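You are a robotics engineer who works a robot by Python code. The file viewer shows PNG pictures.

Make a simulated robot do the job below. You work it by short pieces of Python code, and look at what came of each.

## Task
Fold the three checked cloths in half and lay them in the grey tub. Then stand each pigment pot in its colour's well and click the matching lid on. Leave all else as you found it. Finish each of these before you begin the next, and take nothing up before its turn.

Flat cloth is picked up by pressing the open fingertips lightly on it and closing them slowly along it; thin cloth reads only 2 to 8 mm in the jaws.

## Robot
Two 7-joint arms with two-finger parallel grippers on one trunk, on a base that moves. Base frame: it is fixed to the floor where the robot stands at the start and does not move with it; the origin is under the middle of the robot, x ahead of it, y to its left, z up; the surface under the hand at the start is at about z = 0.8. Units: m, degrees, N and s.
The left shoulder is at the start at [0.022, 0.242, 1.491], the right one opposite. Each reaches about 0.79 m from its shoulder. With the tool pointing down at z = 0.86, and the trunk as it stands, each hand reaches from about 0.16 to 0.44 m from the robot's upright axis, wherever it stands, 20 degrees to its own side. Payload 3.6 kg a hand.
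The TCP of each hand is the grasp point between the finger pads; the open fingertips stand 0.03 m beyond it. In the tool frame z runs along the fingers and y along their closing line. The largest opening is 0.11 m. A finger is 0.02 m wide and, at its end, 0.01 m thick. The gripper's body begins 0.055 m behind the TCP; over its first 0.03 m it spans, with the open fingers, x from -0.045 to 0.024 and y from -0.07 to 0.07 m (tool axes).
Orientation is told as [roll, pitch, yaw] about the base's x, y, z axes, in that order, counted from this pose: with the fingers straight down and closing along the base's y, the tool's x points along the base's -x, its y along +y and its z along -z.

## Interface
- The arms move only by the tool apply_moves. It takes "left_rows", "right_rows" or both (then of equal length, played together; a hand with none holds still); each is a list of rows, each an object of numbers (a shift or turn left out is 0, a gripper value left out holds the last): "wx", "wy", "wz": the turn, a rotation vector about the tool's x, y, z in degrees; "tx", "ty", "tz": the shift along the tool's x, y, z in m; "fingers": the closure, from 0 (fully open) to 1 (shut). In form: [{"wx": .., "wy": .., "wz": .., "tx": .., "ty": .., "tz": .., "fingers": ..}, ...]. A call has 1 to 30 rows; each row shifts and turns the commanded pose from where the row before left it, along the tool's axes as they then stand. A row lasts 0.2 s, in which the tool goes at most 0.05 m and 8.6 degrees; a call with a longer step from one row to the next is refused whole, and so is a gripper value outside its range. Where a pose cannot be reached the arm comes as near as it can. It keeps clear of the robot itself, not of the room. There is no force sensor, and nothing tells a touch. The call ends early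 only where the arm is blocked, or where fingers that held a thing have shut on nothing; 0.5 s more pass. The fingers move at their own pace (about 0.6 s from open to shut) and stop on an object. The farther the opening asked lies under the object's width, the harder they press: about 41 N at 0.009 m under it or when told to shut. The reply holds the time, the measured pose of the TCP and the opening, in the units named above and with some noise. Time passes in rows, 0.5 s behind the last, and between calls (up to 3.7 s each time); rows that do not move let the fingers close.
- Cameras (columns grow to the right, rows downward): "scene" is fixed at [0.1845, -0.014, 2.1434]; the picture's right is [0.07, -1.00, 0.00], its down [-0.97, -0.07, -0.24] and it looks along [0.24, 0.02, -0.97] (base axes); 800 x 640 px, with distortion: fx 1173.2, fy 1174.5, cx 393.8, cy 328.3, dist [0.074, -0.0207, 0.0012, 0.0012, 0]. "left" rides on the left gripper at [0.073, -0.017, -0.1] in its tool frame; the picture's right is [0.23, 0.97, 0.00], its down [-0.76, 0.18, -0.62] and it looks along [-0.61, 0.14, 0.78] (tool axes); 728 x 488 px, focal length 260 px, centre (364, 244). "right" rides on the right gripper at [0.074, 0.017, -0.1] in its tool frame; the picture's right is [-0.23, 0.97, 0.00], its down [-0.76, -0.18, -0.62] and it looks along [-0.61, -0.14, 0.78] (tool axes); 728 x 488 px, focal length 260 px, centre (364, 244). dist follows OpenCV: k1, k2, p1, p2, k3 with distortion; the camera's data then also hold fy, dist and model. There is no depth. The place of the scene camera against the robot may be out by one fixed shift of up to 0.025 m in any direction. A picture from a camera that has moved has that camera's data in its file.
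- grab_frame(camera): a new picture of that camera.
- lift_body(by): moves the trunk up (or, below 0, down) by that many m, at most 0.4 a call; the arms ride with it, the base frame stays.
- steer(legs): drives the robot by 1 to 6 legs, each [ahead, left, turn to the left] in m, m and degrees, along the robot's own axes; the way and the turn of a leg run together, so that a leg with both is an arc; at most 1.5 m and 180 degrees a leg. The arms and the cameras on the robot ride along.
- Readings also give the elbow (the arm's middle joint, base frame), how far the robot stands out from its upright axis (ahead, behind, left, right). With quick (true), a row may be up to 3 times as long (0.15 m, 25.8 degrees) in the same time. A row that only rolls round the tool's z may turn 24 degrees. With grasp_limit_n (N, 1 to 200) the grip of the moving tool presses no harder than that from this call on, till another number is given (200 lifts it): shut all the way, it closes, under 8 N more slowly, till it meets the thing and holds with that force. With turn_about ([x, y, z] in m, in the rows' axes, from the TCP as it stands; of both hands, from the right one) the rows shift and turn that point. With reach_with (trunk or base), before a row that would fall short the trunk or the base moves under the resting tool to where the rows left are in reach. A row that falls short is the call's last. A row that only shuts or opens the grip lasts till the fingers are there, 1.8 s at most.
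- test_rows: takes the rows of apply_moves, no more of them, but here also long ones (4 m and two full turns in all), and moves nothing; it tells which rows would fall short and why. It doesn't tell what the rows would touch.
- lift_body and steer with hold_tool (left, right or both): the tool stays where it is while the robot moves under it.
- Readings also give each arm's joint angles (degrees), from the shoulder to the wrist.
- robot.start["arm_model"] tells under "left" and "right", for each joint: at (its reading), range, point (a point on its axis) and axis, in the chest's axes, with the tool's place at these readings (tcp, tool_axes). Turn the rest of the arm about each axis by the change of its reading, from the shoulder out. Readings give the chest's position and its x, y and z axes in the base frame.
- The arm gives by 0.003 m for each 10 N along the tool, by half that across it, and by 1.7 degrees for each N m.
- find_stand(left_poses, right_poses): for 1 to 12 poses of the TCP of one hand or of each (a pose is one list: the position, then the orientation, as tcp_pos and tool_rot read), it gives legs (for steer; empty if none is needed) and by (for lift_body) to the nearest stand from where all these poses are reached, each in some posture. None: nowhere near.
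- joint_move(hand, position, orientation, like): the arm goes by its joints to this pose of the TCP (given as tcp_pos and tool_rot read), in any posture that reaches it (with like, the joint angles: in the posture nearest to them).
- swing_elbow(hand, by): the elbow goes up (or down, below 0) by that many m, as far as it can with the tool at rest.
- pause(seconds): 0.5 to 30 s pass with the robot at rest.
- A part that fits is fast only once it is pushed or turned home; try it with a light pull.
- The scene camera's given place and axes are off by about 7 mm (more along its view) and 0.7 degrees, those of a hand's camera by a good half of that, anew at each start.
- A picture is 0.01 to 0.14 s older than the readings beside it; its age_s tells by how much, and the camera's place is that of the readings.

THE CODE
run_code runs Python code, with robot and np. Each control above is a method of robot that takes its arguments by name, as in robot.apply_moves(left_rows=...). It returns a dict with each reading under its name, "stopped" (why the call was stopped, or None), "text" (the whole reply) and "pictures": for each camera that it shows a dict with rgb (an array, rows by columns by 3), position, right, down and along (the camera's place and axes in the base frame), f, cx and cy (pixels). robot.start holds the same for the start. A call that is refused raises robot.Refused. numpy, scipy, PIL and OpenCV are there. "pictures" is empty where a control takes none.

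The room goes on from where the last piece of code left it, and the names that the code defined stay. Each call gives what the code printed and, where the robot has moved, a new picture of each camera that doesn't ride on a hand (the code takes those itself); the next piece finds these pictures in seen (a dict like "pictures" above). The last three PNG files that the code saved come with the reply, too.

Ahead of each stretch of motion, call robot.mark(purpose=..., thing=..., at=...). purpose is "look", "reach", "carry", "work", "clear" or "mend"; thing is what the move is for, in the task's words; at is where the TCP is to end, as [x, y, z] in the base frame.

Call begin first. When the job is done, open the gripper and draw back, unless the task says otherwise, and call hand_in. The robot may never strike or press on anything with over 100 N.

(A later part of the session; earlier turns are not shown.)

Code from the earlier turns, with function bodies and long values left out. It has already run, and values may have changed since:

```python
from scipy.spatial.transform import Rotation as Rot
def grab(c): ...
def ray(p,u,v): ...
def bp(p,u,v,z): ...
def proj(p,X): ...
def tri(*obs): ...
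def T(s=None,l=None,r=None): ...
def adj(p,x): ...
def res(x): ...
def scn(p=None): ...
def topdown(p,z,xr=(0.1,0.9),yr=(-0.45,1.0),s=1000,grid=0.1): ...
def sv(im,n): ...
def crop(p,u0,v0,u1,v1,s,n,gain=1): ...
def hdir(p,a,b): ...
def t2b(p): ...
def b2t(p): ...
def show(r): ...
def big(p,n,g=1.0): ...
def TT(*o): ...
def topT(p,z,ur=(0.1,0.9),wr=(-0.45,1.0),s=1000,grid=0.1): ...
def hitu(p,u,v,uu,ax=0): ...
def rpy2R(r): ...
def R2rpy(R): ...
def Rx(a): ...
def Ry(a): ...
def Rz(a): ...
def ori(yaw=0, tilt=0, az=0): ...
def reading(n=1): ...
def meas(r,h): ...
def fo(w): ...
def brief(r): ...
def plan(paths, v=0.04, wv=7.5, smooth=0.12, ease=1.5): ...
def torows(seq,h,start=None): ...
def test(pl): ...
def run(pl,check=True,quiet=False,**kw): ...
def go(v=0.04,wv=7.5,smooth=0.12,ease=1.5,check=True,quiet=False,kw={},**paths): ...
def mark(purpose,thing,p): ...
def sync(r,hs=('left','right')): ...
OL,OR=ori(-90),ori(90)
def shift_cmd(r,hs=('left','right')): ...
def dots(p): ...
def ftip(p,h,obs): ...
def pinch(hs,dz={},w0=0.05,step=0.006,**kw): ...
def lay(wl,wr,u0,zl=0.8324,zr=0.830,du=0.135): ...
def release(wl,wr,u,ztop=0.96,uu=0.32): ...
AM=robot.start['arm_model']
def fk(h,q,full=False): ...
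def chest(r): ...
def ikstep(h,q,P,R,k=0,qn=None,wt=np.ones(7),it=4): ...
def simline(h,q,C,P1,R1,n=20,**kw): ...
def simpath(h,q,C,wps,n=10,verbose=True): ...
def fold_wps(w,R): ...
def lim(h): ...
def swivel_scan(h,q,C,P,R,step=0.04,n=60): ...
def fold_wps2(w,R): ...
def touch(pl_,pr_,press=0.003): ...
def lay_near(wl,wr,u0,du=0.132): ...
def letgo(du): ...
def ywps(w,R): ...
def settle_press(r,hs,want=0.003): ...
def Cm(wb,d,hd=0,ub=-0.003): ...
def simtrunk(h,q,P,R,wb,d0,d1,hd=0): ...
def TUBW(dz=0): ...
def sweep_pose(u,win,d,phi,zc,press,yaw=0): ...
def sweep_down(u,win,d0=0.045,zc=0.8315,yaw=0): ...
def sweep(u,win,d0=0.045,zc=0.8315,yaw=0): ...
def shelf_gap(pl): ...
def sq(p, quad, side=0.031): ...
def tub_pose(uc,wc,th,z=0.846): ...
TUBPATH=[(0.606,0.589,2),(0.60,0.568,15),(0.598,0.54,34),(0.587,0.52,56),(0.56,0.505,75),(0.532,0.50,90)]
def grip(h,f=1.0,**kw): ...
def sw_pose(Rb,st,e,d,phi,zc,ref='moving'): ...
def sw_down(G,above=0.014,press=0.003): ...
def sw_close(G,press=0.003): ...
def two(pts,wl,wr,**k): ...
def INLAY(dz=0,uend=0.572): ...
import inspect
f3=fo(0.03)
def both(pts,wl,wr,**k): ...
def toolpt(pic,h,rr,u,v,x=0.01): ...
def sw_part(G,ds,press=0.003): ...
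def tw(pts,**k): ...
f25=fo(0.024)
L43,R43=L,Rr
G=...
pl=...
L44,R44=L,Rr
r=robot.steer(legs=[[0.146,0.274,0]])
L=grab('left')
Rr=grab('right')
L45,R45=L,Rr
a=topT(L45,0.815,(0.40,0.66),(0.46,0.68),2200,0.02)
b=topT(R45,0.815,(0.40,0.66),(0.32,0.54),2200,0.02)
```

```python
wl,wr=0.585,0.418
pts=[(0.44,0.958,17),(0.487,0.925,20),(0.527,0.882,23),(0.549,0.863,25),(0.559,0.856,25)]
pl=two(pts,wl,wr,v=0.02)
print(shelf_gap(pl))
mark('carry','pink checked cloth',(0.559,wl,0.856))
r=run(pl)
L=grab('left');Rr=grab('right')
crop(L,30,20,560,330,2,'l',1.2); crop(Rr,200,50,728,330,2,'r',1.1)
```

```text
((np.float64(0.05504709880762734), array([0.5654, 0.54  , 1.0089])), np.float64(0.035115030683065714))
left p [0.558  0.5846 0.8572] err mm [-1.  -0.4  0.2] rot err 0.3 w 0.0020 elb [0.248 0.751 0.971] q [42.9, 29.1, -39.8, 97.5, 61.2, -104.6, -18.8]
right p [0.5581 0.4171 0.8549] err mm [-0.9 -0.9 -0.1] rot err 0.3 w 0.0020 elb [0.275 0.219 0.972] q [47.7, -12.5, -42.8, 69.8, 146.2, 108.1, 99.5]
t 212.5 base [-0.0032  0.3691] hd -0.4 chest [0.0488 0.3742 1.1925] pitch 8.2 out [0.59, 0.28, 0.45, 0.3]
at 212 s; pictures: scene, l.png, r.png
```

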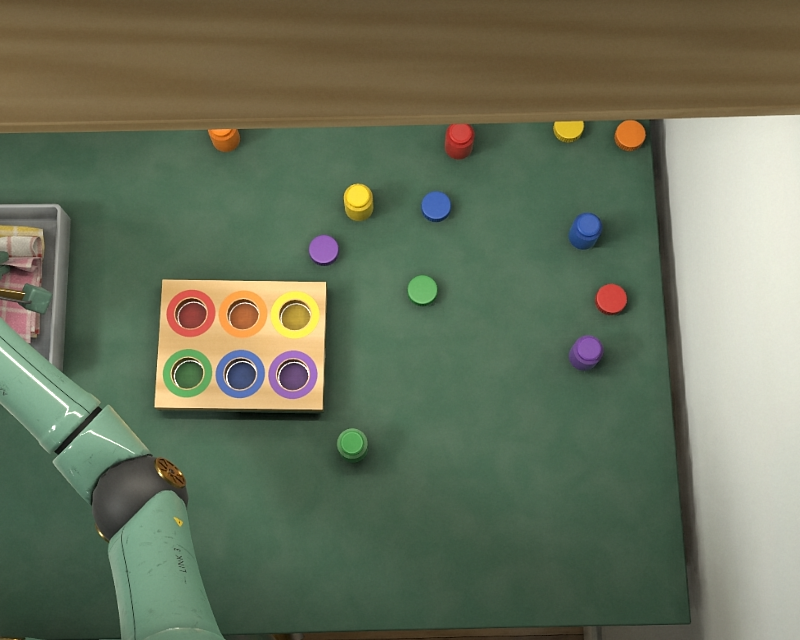

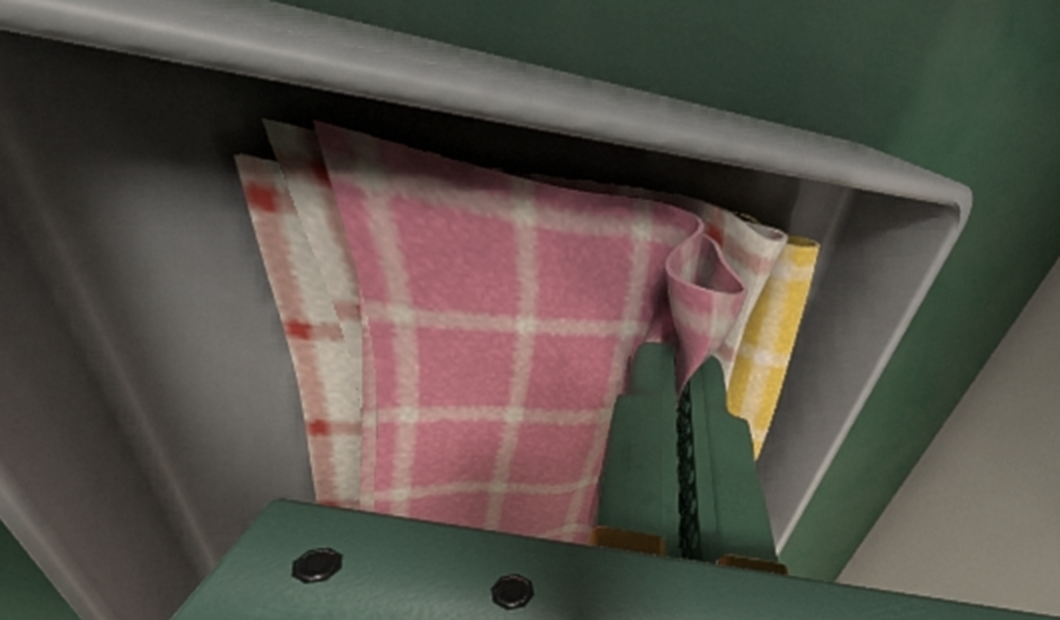

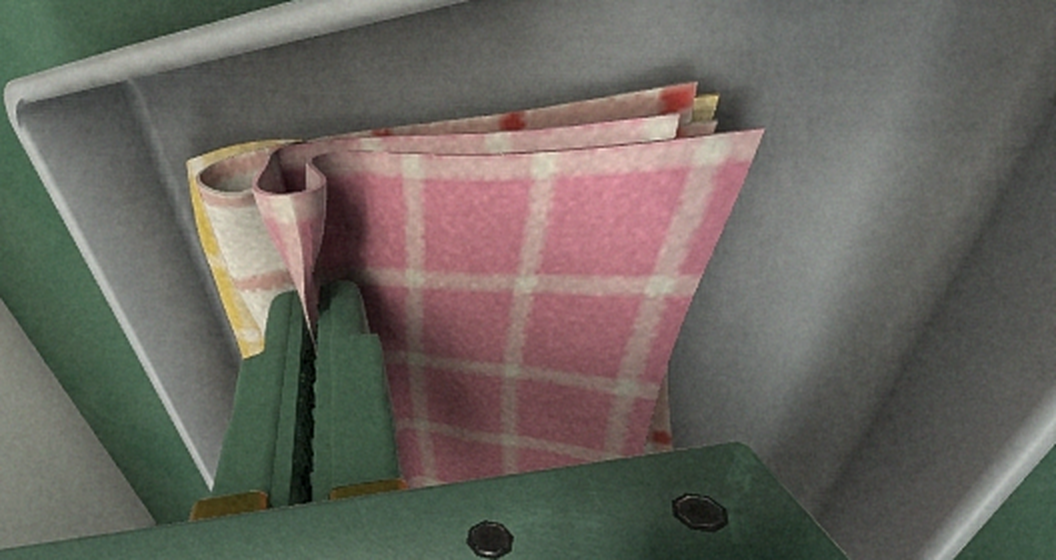

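```python
mark('clear','pink checked cloth',(0.47,0.55,0.94))
r=run(both([(0.568,0.854,25,f25),(0.578,0.856,25,f25)],wl,wr,v=0.005,ease=0.5),check=False,quiet=True)
pl=both([(0.590,0.868,26,f25),(0.588,0.892,28,f25),(0.53,0.92,25,f3),(0.47,0.935,20,f3)],wl,wr,v=0.03)
print(shelf_gap(pl))
r=run(pl)
L=grab('left');Rr=grab('right');L46,R46=L,Rr
crop(L,200,20,600,330,3,'l',1.2); crop(Rr,150,20,550,330,3,'r',1.0)
```

```text
((np.float64(0.023679325565829308), array([0.5835, 0.54  , 1.0345])), np.float64(0.04274537970424174))
left p [0.4695 0.5849 0.9362] err mm [-0.5 -0.1  0.2] rot err 0.5 w 0.0309 elb [0.241 0.792 0.996] q [44.5, 37.9, -39.2, 121.7, 90.1, -133.6, 10.0]
right p [0.4696 0.4171 0.9349] err mm [-0.4 -0.9 -0.1] rot err 0.2 w 0.0296 elb [0.301 0.178 0.987] q [54.2, -4.1, -56.1, 95.3, 141.1, 147.2, 92.2]
t 215.9 base [-0.0032  0.3691] hd -0.4 chest [0.0488 0.3742 1.1926] pitch 8.2 out [0.51, 0.28, 0.49, 0.3]
at 216 s; pictures: scene, l.png, r.png
```

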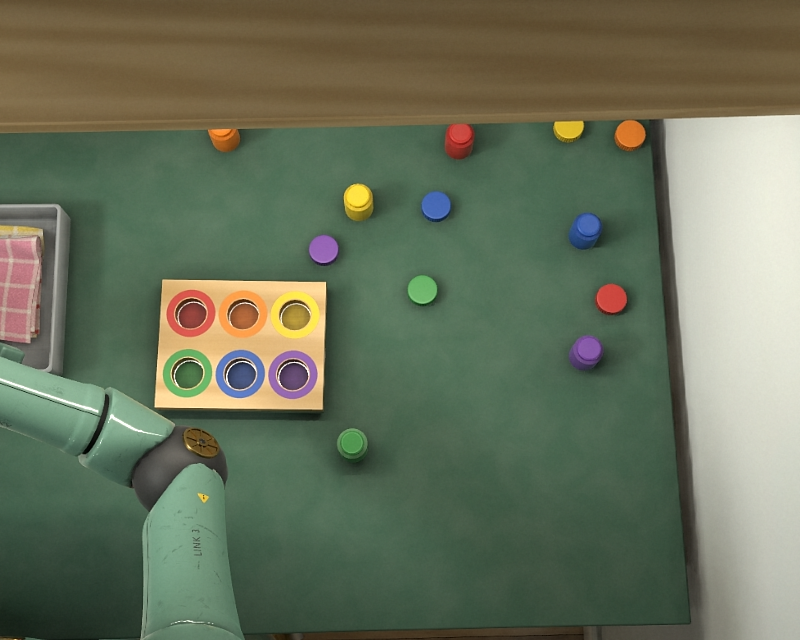

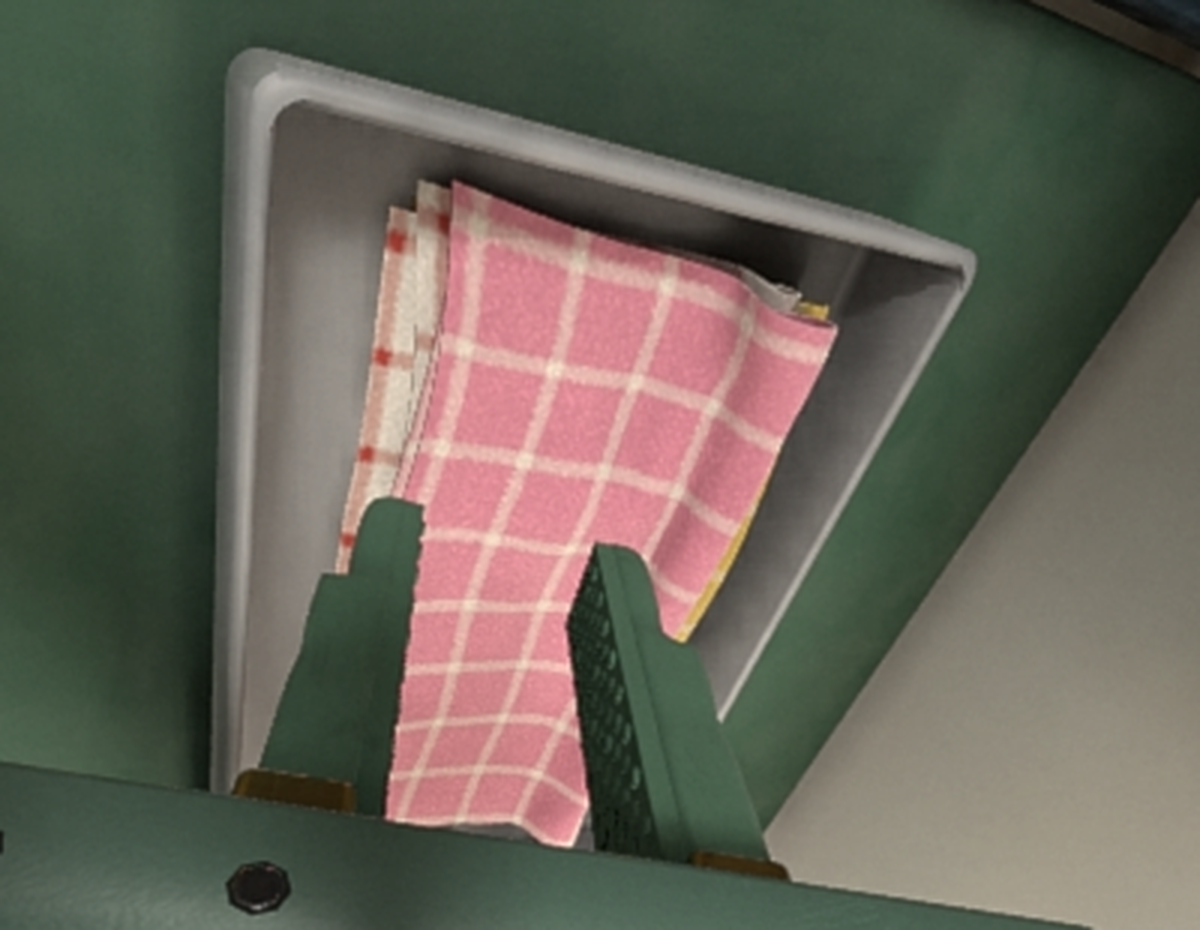

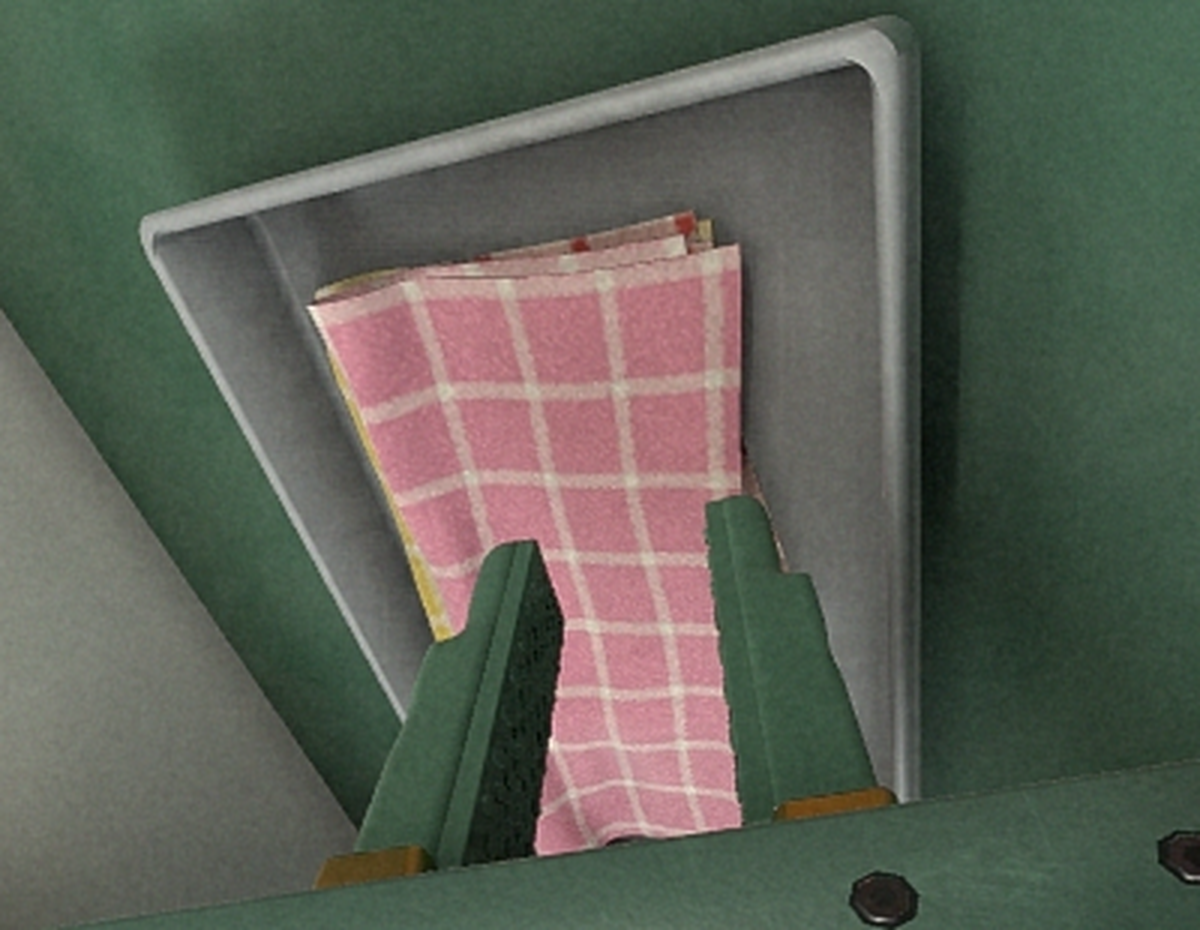

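```python
a=topT(L46,0.845,(0.40,0.66),(0.46,0.68),2200,0.02); b=topT(R46,0.845,(0.40,0.66),(0.32,0.54),2200,0.02)
sv(np.hstack([a,b]),'t')
print([ (np.round(tub_pose(*t)[0],3), t[2]) for t in TUBPATH])
C=chest(r); ql,qr=np.array(r['left_joint angles']),np.array(r['right_joint angles'])
wps=[((0.49,0.46,0.93),ori(-45,10)),((0.534,0.354,0.89),ori(0)),((0.534,0.354,0.85),ori(0))]+[tub_pose(*t)[:2] for t in TUBPATH[::-1][1:]]+[((0.479,0.591,0.846),OL)]
_=simpath('left',ql,C,wps)
_=simpath('right',qr,C,[((0.44,0.30,0.95),ori(55,15)),((0.40,0.12,0.96),ori(0,15))])
```

```text
[(array([0.458, 0.584, 0.846]), 2), (array([0.457, 0.53 , 0.846]), 15), (array([0.475, 0.457, 0.846]), 34), (array([0.504, 0.397, 0.846]), 56), (array([0.522, 0.362, 0.846]), 75), (array([0.532, 0.352, 0.846]), 90)]
   left [0.49 0.46 0.93] q [  61.   19.  -56.  102.  101. -140.   70.] elb [0.319 0.695 1.018] err 0.000
   left [0.534 0.354 0.89 ] q [  67.   -4.  -57.   62.   90. -127.   97.] elb [0.341 0.567 1.043] err 0.000
   left [0.534 0.354 0.85 ] q [  64.   -5.  -58.   57.   83. -118.   90.] elb [0.333 0.562 1.03 ] err 0.000
   left [0.522 0.362 0.846] q [  62.   -2.  -59.   63.   85. -120.   78.] elb [0.33  0.578 1.02 ] err 0.000
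   left [0.504 0.397 0.846] q [  59.    6.  -59.   75.   89. -125.   65.] elb [0.322 0.62  1.006] err 0.000
   left [0.475 0.457 0.846] q [  55.   18.  -59.   91.   94. -128.   47.] elb [0.302 0.685 0.993] err 0.000
   left [0.457 0.53  0.846] q [  50.   29.  -54.  101.   97. -129.   25.] elb [0.272 0.748 0.991] err 0.000
   left [0.458 0.584 0.846] q [  47.   36.  -49.  103.   97. -127.    5.] elb [0.25  0.781 0.995] err 0.000
   left [0.479 0.591 0.846] q [  48.   34.  -48.   98.   97. -127.   -1.] elb [0.258 0.774 0.997] err 0.000
   right [0.44 0.3  0.95] q [ 52.  15. -51. 116. 137. 170. 109.] elb [0.295 0.072 0.983] err 0.000
   right [0.4  0.12 0.96] q [ 32.  38. -20. 134. 130. 186. 130.] elb [ 0.195 -0.053  0.972] err 0.000
at 216 s; pictures: t.png
```

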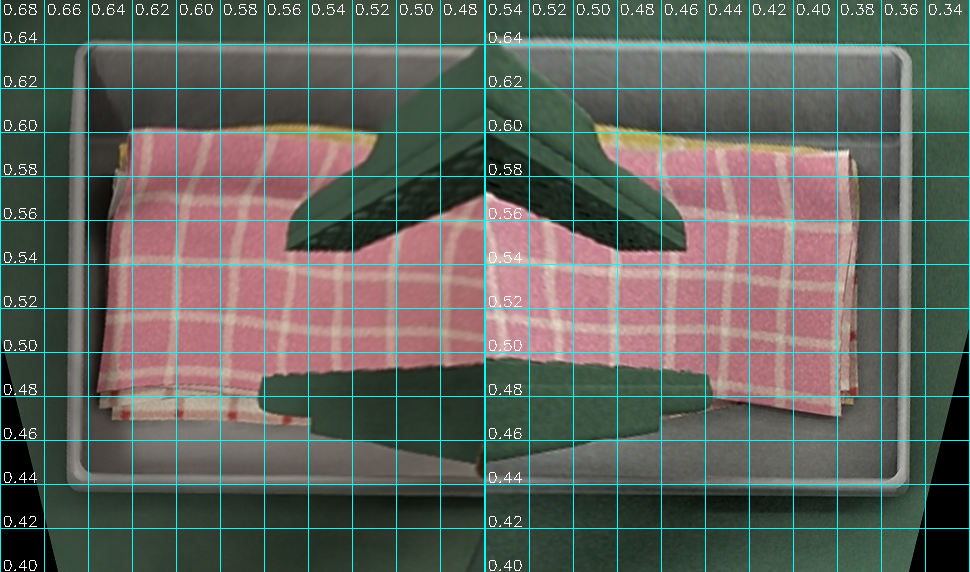

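```python
print(r['trunk travel left (down, up)'], r["right joints allow a turn about the tool's z of"])
for h in ('left','right'):
    print(h,[ (j['range']) for j in AM[h]['joints']] if 'joints' in AM[h] else AM[h].keys())
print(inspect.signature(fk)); o=fk('right',qr,True); print([np.shape(x) for x in o])
print(np.round(o[2],3) if len(o)>2 else '')
print(np.round(ori(0,30),3), np.round(ori(20,30,20),3), np.round(ori(20,30),3))
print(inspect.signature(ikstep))
```

```text
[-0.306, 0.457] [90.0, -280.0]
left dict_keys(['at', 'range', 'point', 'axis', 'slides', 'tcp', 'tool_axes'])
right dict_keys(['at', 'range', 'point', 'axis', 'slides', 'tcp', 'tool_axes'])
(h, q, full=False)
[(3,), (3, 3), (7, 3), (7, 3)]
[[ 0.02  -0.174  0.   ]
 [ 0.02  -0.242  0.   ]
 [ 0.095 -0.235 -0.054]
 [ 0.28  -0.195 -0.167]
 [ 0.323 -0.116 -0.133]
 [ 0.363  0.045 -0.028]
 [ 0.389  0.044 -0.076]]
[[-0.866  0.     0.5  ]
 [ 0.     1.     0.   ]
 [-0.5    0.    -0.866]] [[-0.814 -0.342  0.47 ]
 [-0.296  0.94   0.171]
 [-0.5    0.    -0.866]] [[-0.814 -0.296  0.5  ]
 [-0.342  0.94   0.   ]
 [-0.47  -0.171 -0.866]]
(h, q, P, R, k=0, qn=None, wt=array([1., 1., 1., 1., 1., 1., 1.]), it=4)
at 216 s; pictures: none, as the robot has not moved
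```

```python
print(AM['right']['range']); print(AM['left']['range'])
POT={'green':(0.352,0.015),'purple':(0.452,-0.263),'blue':(0.603,-0.27),'yellow':(0.648,0.006),'red':(0.725,-0.12),'orange':(0.738,0.171)}
LID={'green':(0.538,-0.07),'purple':(0.59,0.05),'blue':(0.645,-0.09),'red':(0.521,-0.298),'yellow':(0.742,-0.259),'orange':(0.731,-0.335)}
WELL={'red':(0.51,0.21),'orange':(0.51,0.147),'yellow':(0.51,0.085),'green':(0.435,0.212),'blue':(0.435,0.149),'purple':(0.435,0.086)}
def chest_at(bu,bw,lift):
    pit=8.25*(lift/0.30)**1.7; du=np.interp(lift,[0.15,0.30,0.40,0.5],[0.018,0.053,0.083,0.118])
    return (np.array([bu+du,bw,1.492-lift]), Rot.from_euler('y',pit,degrees=True).as_matrix())
for lift in (0.30,0.35,0.40,0.45):
  for bw in (0.07,):
    C=chest_at(-0.005,bw,lift); out=[]
    for nm,D,z in (('pot',POT,0.855),('lid',LID,0.83)):
        for c,(u,w) in D.items():
            best=[]
            for h,s in (('right',-1),('left',1)):
                sh=C[0]+C[1]@np.array([0.02,0.242*s,0]); az=np.degrees(np.arctan2(w-sh[1],u-sh[0]))
                tt=None
                for t in range(0,70):
                    R=ori(az,t,az); wc=np.array([u,w,z])-0.19*R[:,2]
                    if np.linalg.norm(wc-sh)<0.585: tt=t;break
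                best.append((tt,round(az)))
            out.append(f'{nm} {c} {best}')
    print('lift',lift,'bw',bw); print('   '+'\n   '.join(out))
crop(R43,130,0,290,120,7,'r',1.1)
```

```text
[[-66.0, 170.0], [-23.0, 147.0], [-147.0, 147.0], [2.0, 144.0], [-164.0, 164.0], [-164.0, 164.0], [-172.0, 172.0]]
[[-66.0, 170.0], [-23.0, 147.0], [-147.0, 147.0], [2.0, 144.0], [-164.0, 164.0], [-164.0, 164.0], [-172.0, 172.0]]
lift 0.3 bw 0.07
   pot green [(0, 33), (0, -46)]
   pot purple [(0, -13), (51, -56)]
   pot blue [(0, -10), (None, -47)]
   pot yellow [(13, 17), (31, -28)]
   pot red [(32, 5), (None, -33)]
   pot orange [(None, 27), (46, -12)]
   lid green [(0, 12), (15, -39)]
   lid purple [(3, 23), (8, -27)]
   lid blue [(8, 8), (None, -35)]
   lid red [(0, -16), (None, -53)]
   lid yellow [(50, -7), (None, -40)]
   lid orange [(53, -14), (None, -44)]
lift 0.35 bw 0.07
   pot green [(0, 35), (0, -48)]
   pot purple [(0, -14), (37, -57)]
   pot blue [(0, -11), (None, -48)]
   pot yellow [(5, 17), (21, -28)]
   pot red [(22, 5), (None, -34)]
   pot orange [(None, 28), (32, -12)]
   lid green [(0, 13), (7, -40)]
   lid purple [(0, 24), (0, -27)]
   lid blue [(0, 8), (45, -36)]
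   lid red [(0, -16), (None, -54)]
   lid yellow [(32, -8), (None, -41)]
   lid orange [(33, -14), (None, -45)]
lift 0.4 bw 0.07
   pot green [(0, 36), (0, -49)]
   pot purple [(0, -14), (30, -58)]
   pot blue [(0, -11), (None, -49)]
   pot yellow [(0, 18), (15, -29)]
   pot red [(15, 5), (None, -35)]
   pot orange [(55, 28), (23, -12)]
   lid green [(0, 13), (1, -41)]
   lid purple [(0, 24), (0, -28)]
   lid blue [(0, 9), (33, -36)]
   lid red [(0, -17), (None, -55)]
   lid yellow [(22, -8), (None, -42)]
   lid orange [(24, -14), (None, -46)]
lift 0.45 bw 0.07
   pot green [(0, 38), (0, -51)]
   pot purple [(0, -15), (26, -60)]
   pot blue [(0, -11), (None, -50)]
   pot yellow [(0, 18), (10, -30)]
   pot red [(9, 5), (65, -35)]
   pot orange [(43, 29), (17, -13)]
   lid green [(0, 14), (0, -42)]
   lid purple [(0, 25), (0, -29)]
   lid blue [(0, 9), (26, -37)]
   lid red [(0, -17), (56, -56)]
   lid yellow [(15, -8), (None, -42)]
   lid orange [(17, -15), (None, -46)]
at 216 s; pictures: r.png
```

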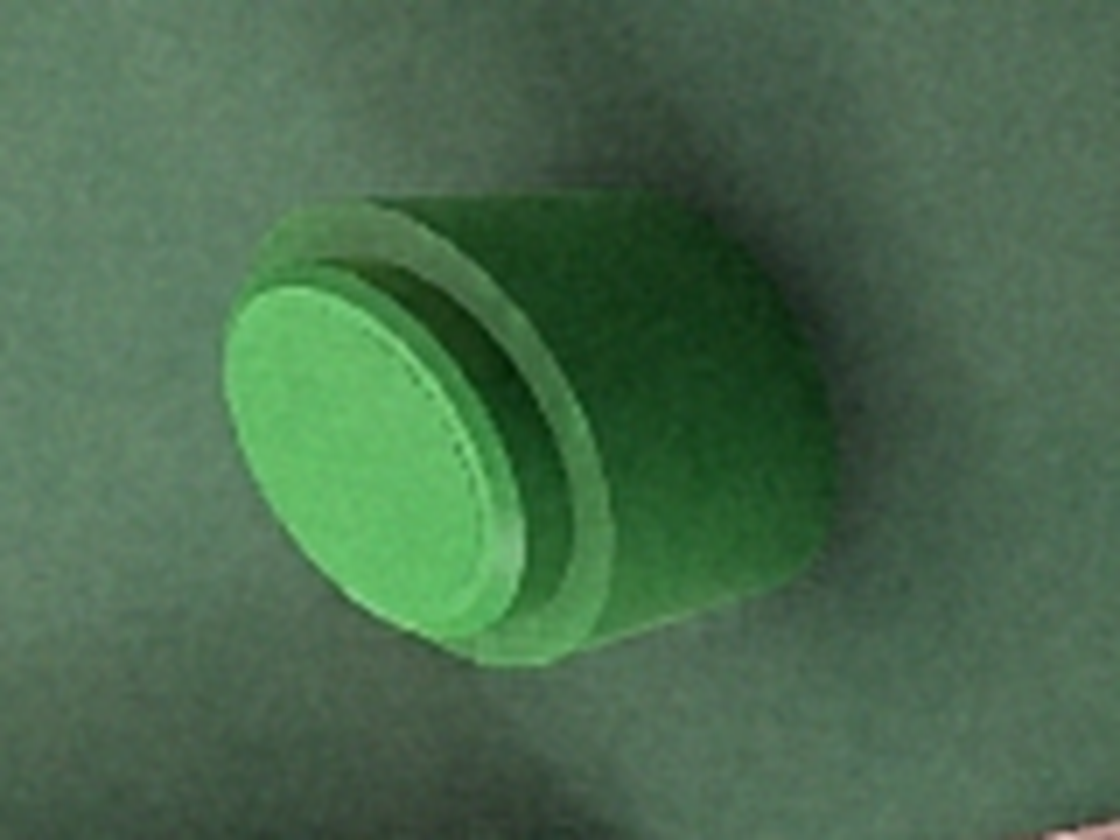

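```python
big(L44,'l',1.6); big(R44,'r',1.3); big(L43,'l2',1.6)
print(robot.start['text'][:1500])
```

```text
t: 0.0
left_tcp_pos: [0.3969, 0.1111, 1.0251]
left_tool_rot: [0.2, 0.2, 0.4]
left_width: 0.1102
left_joint angles: [13.7, -7.2, -15.8, 84.6, 39.9, -123.9, 60.1]
left_elbow: [0.1208, 0.195, 1.1971]
right_tcp_pos: [0.3984, -0.2539, 0.9962]
right_tool_rot: [-0.1, 0.3, 0.3]
right_width: 0.1102
right_joint angles: [11.3, -0.2, 2.4, 84.2, 139.9, 117.3, 138.0]
right_elbow: [0.1103, -0.2419, 1.19]
trunk travel left (down, up): [-0.604, 0.159]
robot x, y, heading: [-0.003, -0.0004, 0.0]
stands out: [0.46, 0.28, 0.3, 0.32]
chest position: [0.0028, -0.0001, 1.4908]
chest axes: [[1.0, 0.0, -0.0069], [0.0, 1.0, 0.0001], [0.0069, -0.0001, 1.0]]
at 216 s; pictures: l.png, r.png, l2.png
```

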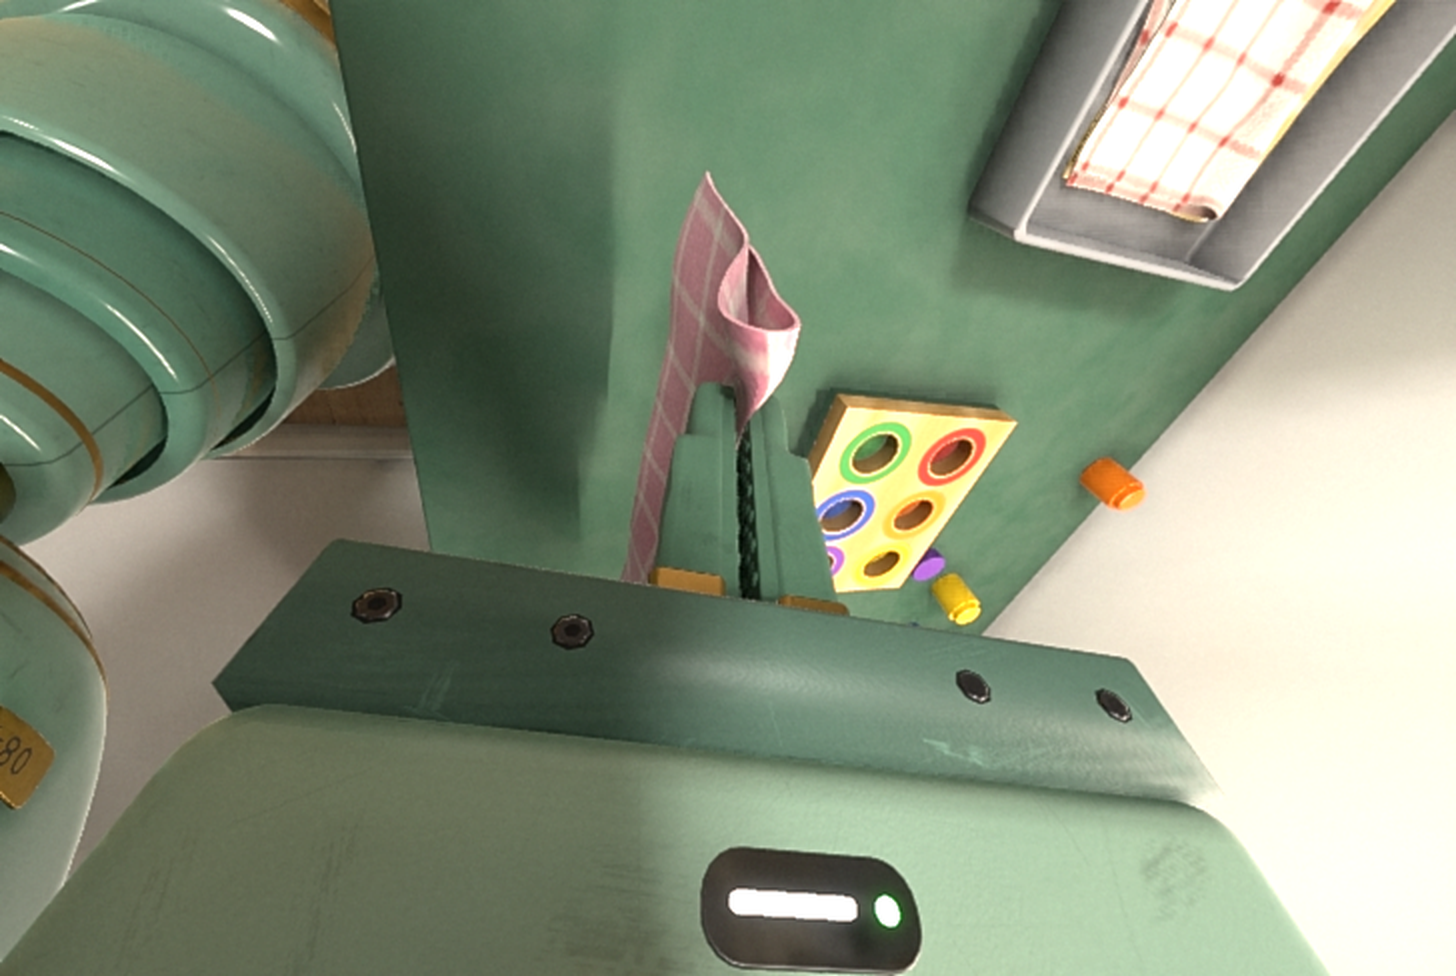

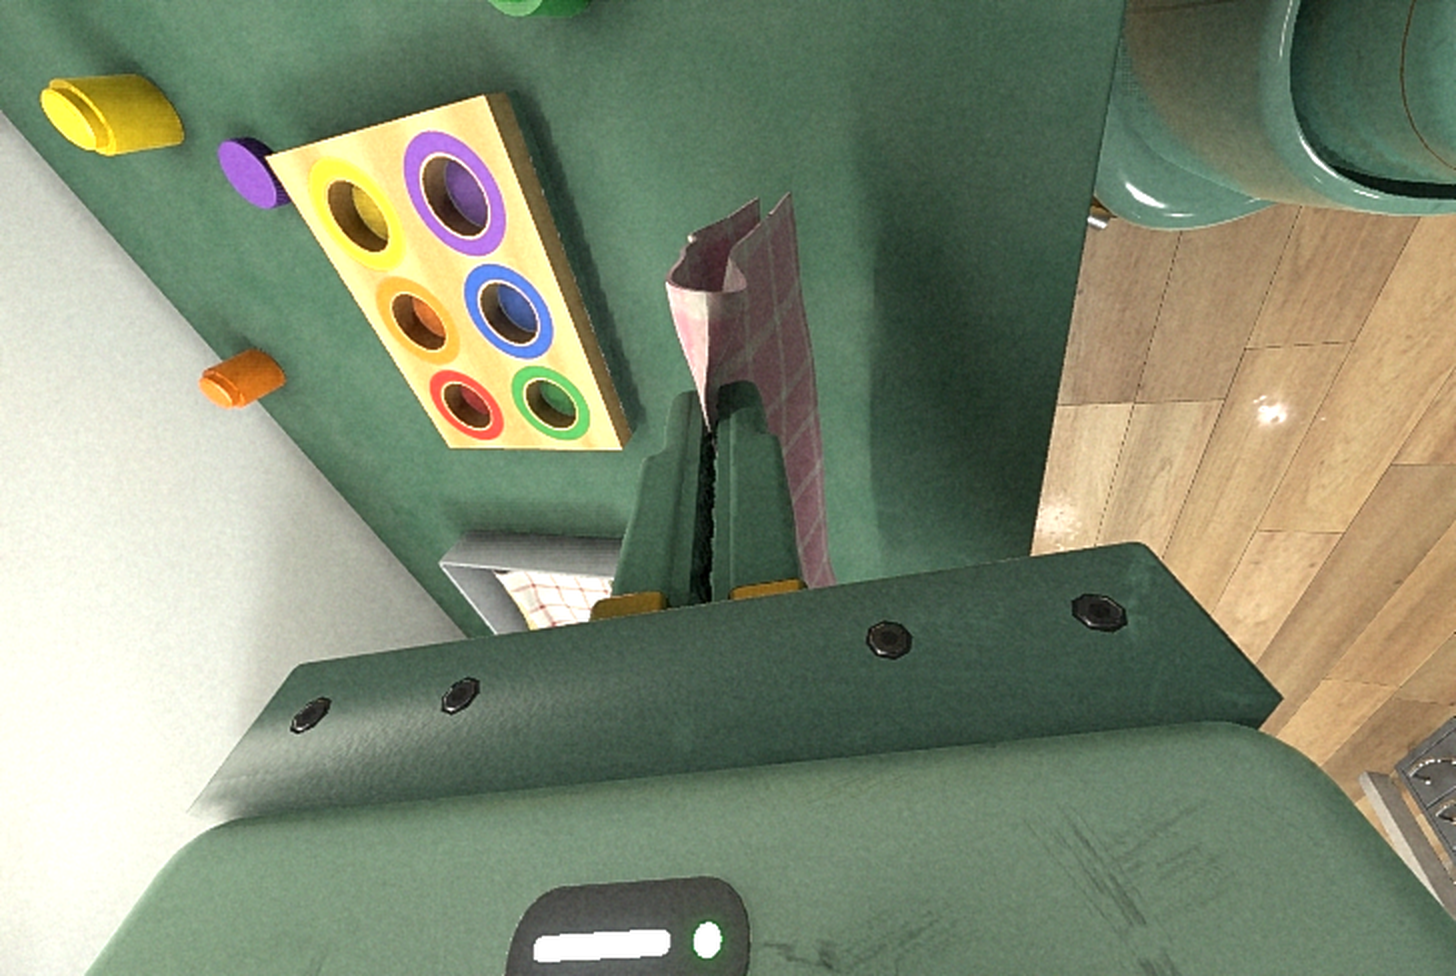

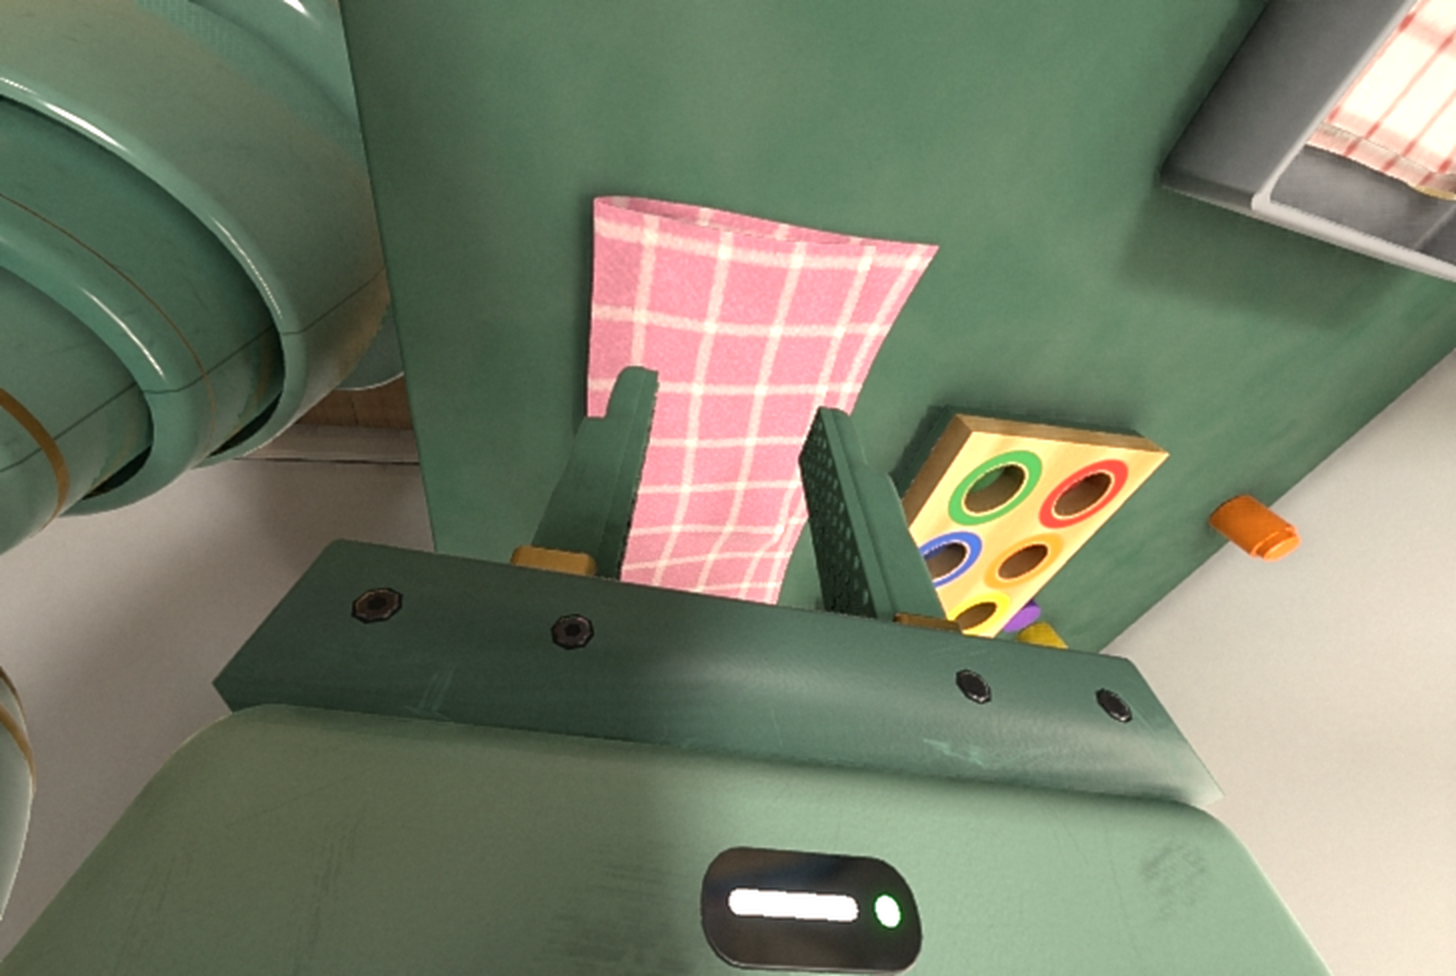

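```python
for p in [(5,463),(60,459),(92,452),(168,391),(205,378),(240,360),(268,346),(282,341),(320,312),(350,285),(372,262)]:
    q=np.array(hitu(L44,p[0]/2,p[1]/2,0.101,1)); print(p,np.round(q,3),'ahead of base',round(q[0]+0.1566,3))
print()
for p in [(1105,79),(1180,83),(1243,85),(1262,85),(1330,82),(1450,80)]:
    print(p, 'R43')
for p in [(152,390),(200,375),(272,338),(300,325),(350,290),(382,268)]:
    q=np.array(hitu(L43,p[0]/2,p[1]/2,0.101,1)); print(p,np.round(q,3),'ahead of base',round(q[0]+0.1566,3))
print(TT((L44,280,342),(R43,1245,85)))
for p in [(345,90),(390,330),(425,520)]: print(np.round(hitu(L44,p[0]/2,p[1]/2,0.802,2),4))
```

```text
(5, 463) [-0.085  0.101  0.716] ahead of base 0.071
(60, 459) [-0.063  0.101  0.712] ahead of base 0.093
(92, 452) [-0.052  0.101  0.704] ahead of base 0.105
(168, 391) [-0.042  0.101  0.628] ahead of base 0.114
(205, 378) [-0.028  0.101  0.606] ahead of base 0.129
(240, 360) [-0.015  0.101  0.574] ahead of base 0.141
(268, 346) [-0.004  0.101  0.546] ahead of base 0.153
(282, 341) [0.003 0.101 0.535] ahead of base 0.16
(320, 312) [0.017 0.101 0.467] ahead of base 0.173
(350, 285) [0.027 0.101 0.39 ] ahead of base 0.184
(372, 262) [0.035 0.101 0.311] ahead of base 0.192

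(1105, 79) R43
(1180, 83) R43
(1243, 85) R43
(1262, 85) R43
(1330, 82) R43
(1450, 80) R43
(152, 390) [-0.042  0.101  0.629] ahead of base 0.114
(200, 375) [-0.027  0.101  0.606] ahead of base 0.13
(272, 338) [-0.007  0.101  0.542] ahead of base 0.15
(300, 325) [0.003 0.101 0.514] ahead of base 0.16
(350, 290) [0.018 0.101 0.429] ahead of base 0.174
(382, 268) [0.03  0.101 0.361] ahead of base 0.187
(array([0.0027, 0.1027, 0.5406]), array([0.001, 0.001]))
[0.1491 0.3433 0.802 ]
[0.1495 0.2496 0.802 ]
[0.1498 0.1235 0.802 ]
at 216 s; pictures: none, as the robot has not moved
```

```python
from scipy.optimize import least_squares
LIM=np.array(AM['right']['range'])
def chest_at(bu,bw,lift,hd=0):
    pit=8.25*(lift/0.30)**1.7; du=0.375*np.sin(np.radians(pit))
    Rh=Rot.from_euler('z',hd,degrees=True).as_matrix()
    return (np.array([bu,bw,0])+Rh@np.array([du,0,1.492-lift]), Rh@Rot.from_euler('y',pit,degrees=True).as_matrix())
def fkw(h,q,C):
    p,R,pts,ax=fk(h,q,True); return C[0]+C[1]@p, C[1]@R, C[0]+pts@C[1].T
def best_posture(h,C,P,t,azs,q0,zmin=0.935,wmin=-0.275):
    def res(x):
        q=x[:7]; az=x[7]
        p,R,pts=fkw(h,q,C); Rt=ori(az,t,az); e=pts[3]
        m=np.minimum(q-LIM[:,0],LIM[:,1]-q)
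        return np.r_[(p-P)*1000, Rot.from_matrix(R.T@Rt).as_rotvec()*300, np.maximum(0,12-m)*0.3, max(0,zmin-e[2])*300, max(0,wmin-e[1])*300, (q-q0)*0.002,(az-azs[0])*azs[1]]
    s=least_squares(res,np.r_[q0,azs[0]],x_scale=10,max_nfev=60)
    q=s.x[:7]; p,R,pts=fkw(h,q,C)
    return s.cost,q,s.x[7],pts[3],np.linalg.norm(p-P)
q0=np.array([50,10,-40,90,140,130,110.])
import time; t0=time.time()
for (bw,lift,hd) in [(0.37,0.40,0),(0.28,0.40,0),(0.25,0.34,15),(0.22,0.30,25),(0.25,0.36,20)]:
    C=chest_at(-0.005,bw,lift,hd); sh=C[0]+C[1]@np.array([0.02,-0.242,0])
    print('== bw',bw,'lift',lift,'hd',hd,'sh',np.round(sh,3))
    for nm,D,z in (('pot',POT,0.855),('lid',LID,0.83),('well',WELL,0.885)):
        o=[]
        for c,(u,w) in D.items():
            az0=np.degrees(np.arctan2(w-sh[1],u-sh[0]))+15
            cost,q,az,e,err=best_posture('right',C,np.array([u,w,z]),25,(az0,0.005),q0)
            o.append(f'{c}: c{cost:.1f} az{az:.0f} q4 {q[3]:.0f} q6 {q[5]:.0f} e({e[1]:.2f},{e[2]:.2f})')
        print(nm,' | '.join(o))
print(time.time()-t0)
```

```text
== bw 0.37 lift 0.4 hd 0 sh [0.102 0.128 1.087]
pot green: c90.7 az-51 q4 149 q6 178 e(-0.13,0.92) | purple: c50.1 az-57 q4 94 q6 122 e(-0.13,0.92) | blue: c0.0 az-25 q4 51 q6 105 e(-0.05,0.95) | yellow: c34.0 az-23 q4 84 q6 119 e(-0.03,0.92) | red: c0.0 az-11 q4 29 q6 89 e(0.01,1.01) | orange: c0.0 az18 q4 53 q6 106 e(0.14,0.95)
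lid green: c89.0 az-24 q4 106 q6 113 e(-0.11,0.92) | purple: c84.6 az-10 q4 102 q6 113 e(-0.07,0.92) | blue: c37.5 az-30 q4 74 q6 110 e(-0.04,0.92) | red: c26.8 az-55 q4 69 q6 109 e(-0.10,0.92) | yellow: c1993.8 az-31 q4 11 q6 67 e(-0.03,1.04) | orange: c4288.8 az-36 q4 11 q6 64 e(-0.06,1.04)
well red: c37.6 az-14 q4 121 q6 159 e(-0.00,0.92) | orange: c38.0 az-22 q4 123 q6 159 e(-0.04,0.92) | yellow: c37.9 az-31 q4 122 q6 159 e(-0.07,0.92) | green: c42.3 az-4 q4 138 q6 162 e(-0.03,0.92) | blue: c43.9 az-14 q4 140 q6 162 e(-0.07,0.92) | purple: c43.6 az-25 q4 140 q6 162 e(-0.10,0.92)
== bw 0.28 lift 0.4 hd 0 sh [0.102 0.038 1.087]
pot green: c99.2 az-29 q4 154 q6 178 e(-0.20,0.92) | purple: c69.9 az-49 q4 111 q6 127 e(-0.22,0.92) | blue: c17.2 az-42 q4 74 q6 117 e(-0.16,0.92) | yellow: c40.4 az-13 q4 88 q6 121 e(-0.09,0.92) | red: c0.0 az-0 q4 50 q6 104 e(-0.04,0.96) | orange: c0.0 az26 q4 46 q6 101 e(0.09,0.97)
lid green: c95.8 az-11 q4 113 q6 113 e(-0.19,0.92) | purple: c86.4 az1 q4 103 q6 113 e(-0.13,0.92) | blue: c56.6 az-19 q4 83 q6 112 e(-0.13,0.92) | red: c67.8 az-43 q4 90 q6 112 e(-0.21,0.92) | yellow: c331.4 az-25 q4 11 q6 71 e(-0.09,1.04) | orange: c1172.5 az-31 q4 11 q6 68 e(-0.12,1.04)
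well red: c36.2 az-7 q4 114 q6 158 e(-0.02,0.92) | orange: c37.3 az-12 q4 119 q6 159 e(-0.07,0.92) | yellow: c37.9 az-19 q4 122 q6 159 e(-0.12,0.92) | green: c39.5 az7 q4 131 q6 159 e(-0.05,0.92) | blue: c41.2 az-0 q4 136 q6 161 e(-0.10,0.92) | purple: c43.4 az-9 q4 139 q6 162 e(-0.15,0.92)
== bw 0.25 lift 0.34 hd 15 sh [0.141 0.039 1.148]
pot green: c47.4 az10 q4 156 q6 114 e(-0.17,0.93) | purple: c36.3 az-42 q4 115 q6 118 e(-0.18,0.92) | blue: c4.1 az-40 q4 82 q6 113 e(-0.13,0.93) | yellow: c19.7 az-7 q4 96 q6 116 e(-0.09,0.92) | red: c0.0 az-1 q4 63 q6 104 e(-0.03,0.96) | orange: c0.0 az27 q4 60 q6 102 e(0.09,0.96)
lid green: c52.1 az-8 q4 117 q6 109 e(-0.17,0.92) | purple: c47.7 az6 q4 109 q6 109 e(-0.12,0.92) | blue: c28.4 az-15 q4 90 q6 108 e(-0.11,0.92) | red: c33.1 az-41 q4 94 q6 108 e(-0.17,0.92) | yellow: c15.5 az-26 q4 12 q6 66 e(-0.10,1.07) | orange: c441.9 az-32 q4 11 q6 64 e(-0.12,1.07)
well red: c21.8 az22 q4 123 q6 131 e(-0.06,0.92) | orange: c23.8 az14 q4 127 q6 132 e(-0.10,0.92) | yellow: c24.7 az6 q4 130 q6 133 e(-0.13,0.92) | green: c27.1 az31 q4 137 q6 133 e(-0.08,0.92) | blue: c30.9 az23 q4 142 q6 133 e(-0.13,0.92) | purple: c33.9 az13 q4 145 q6 133 e(-0.16,0.92)
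== bw 0.22 lift 0.3 hd 25 sh [0.164 0.032 1.189]
pot green: c71.4 az-50 q4 149 q6 171 e(-0.12,0.92) | purple: c15.4 az-43 q4 115 q6 114 e(-0.13,0.93) | blue: c233.2 az-132 q4 49 q6 223 e(-0.12,1.02) | yellow: c5.5 az-5 q4 98 q6 113 e(-0.06,0.93) | red: c0.0 az-1 q4 68 q6 101 e(-0.02,0.97) | orange: c0.0 az28 q4 64 q6 99 e(0.09,0.98)
lid green: c92.4 az-92 q4 102 q6 183 e(-0.07,0.92) | purple: c22.5 az7 q4 110 q6 107 e(-0.10,0.92) | blue: c9.4 az-15 q4 93 q6 106 e(-0.08,0.93) | red: c167.2 az-146 q4 63 q6 210 e(-0.12,0.97) | yellow: c0.0 az-18 q4 25 q6 71 e(-0.09,1.06) | orange: c191.3 az-33 q4 11 q6 60 e(-0.13,1.09)
well red: c7.5 az28 q4 123 q6 125 e(-0.05,0.93) | orange: c8.4 az21 q4 128 q6 125 e(-0.09,0.93) | yellow: c8.7 az12 q4 131 q6 125 e(-0.12,0.93) | green: c9.4 az38 q4 136 q6 125 e(-0.08,0.93) | blue: c11.9 az30 q4 142 q6 125 e(-0.12,0.93) | purple: c32.2 az-17 q4 143 q6 157 e(-0.12,0.92)
== bw 0.25 lift 0.36 hd 20 sh [0.165 0.054 1.128]
pot green: c103.0 az-36 q4 161 q6 174 e(-0.18,0.92) | purple: c53.2 az-48 q4 117 q6 121 e(-0.18,0.92) | blue: c17.7 az-42 q4 86 q6 116 e(-0.15,0.92) | yellow: c38.2 az-8 q4 103 q6 119 e(-0.11,0.92) | red: c1.2 az-25 q4 73 q6 111 e(-0.06,0.93) | orange: c1.7 az4 q4 73 q6 112 e(0.06,0.93)
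lid green: c68.8 az-9 q4 123 q6 110 e(-0.18,0.92) | purple: c66.5 az6 q4 116 q6 110 e(-0.14,0.92) | blue: c50.4 az-16 q4 97 q6 110 e(-0.14,0.92) | red: c59.2 az-41 q4 97 q6 108 e(-0.18,0.92) | yellow: c0.0 az-17 q4 33 q6 83 e(-0.08,1.01) | orange: c122.0 az-34 q4 11 q6 68 e(-0.12,1.06)
well red: c32.6 az16 q4 130 q6 140 e(-0.06,0.92) | orange: c34.1 az6 q4 134 q6 143 e(-0.10,0.92) | yellow: c35.3 az-4 q4 136 q6 144 e(-0.13,0.92) | green: c41.0 az18 q4 143 q6 150 e(-0.07,0.92) | blue: c47.0 az3 q4 148 q6 161 e(-0.11,0.92) | purple: c52.2 az-1 q4 151 q6 150 e(-0.15,0.92)
4.555940389633179
at 216 s; pictures: none, as the robot has not moved
```

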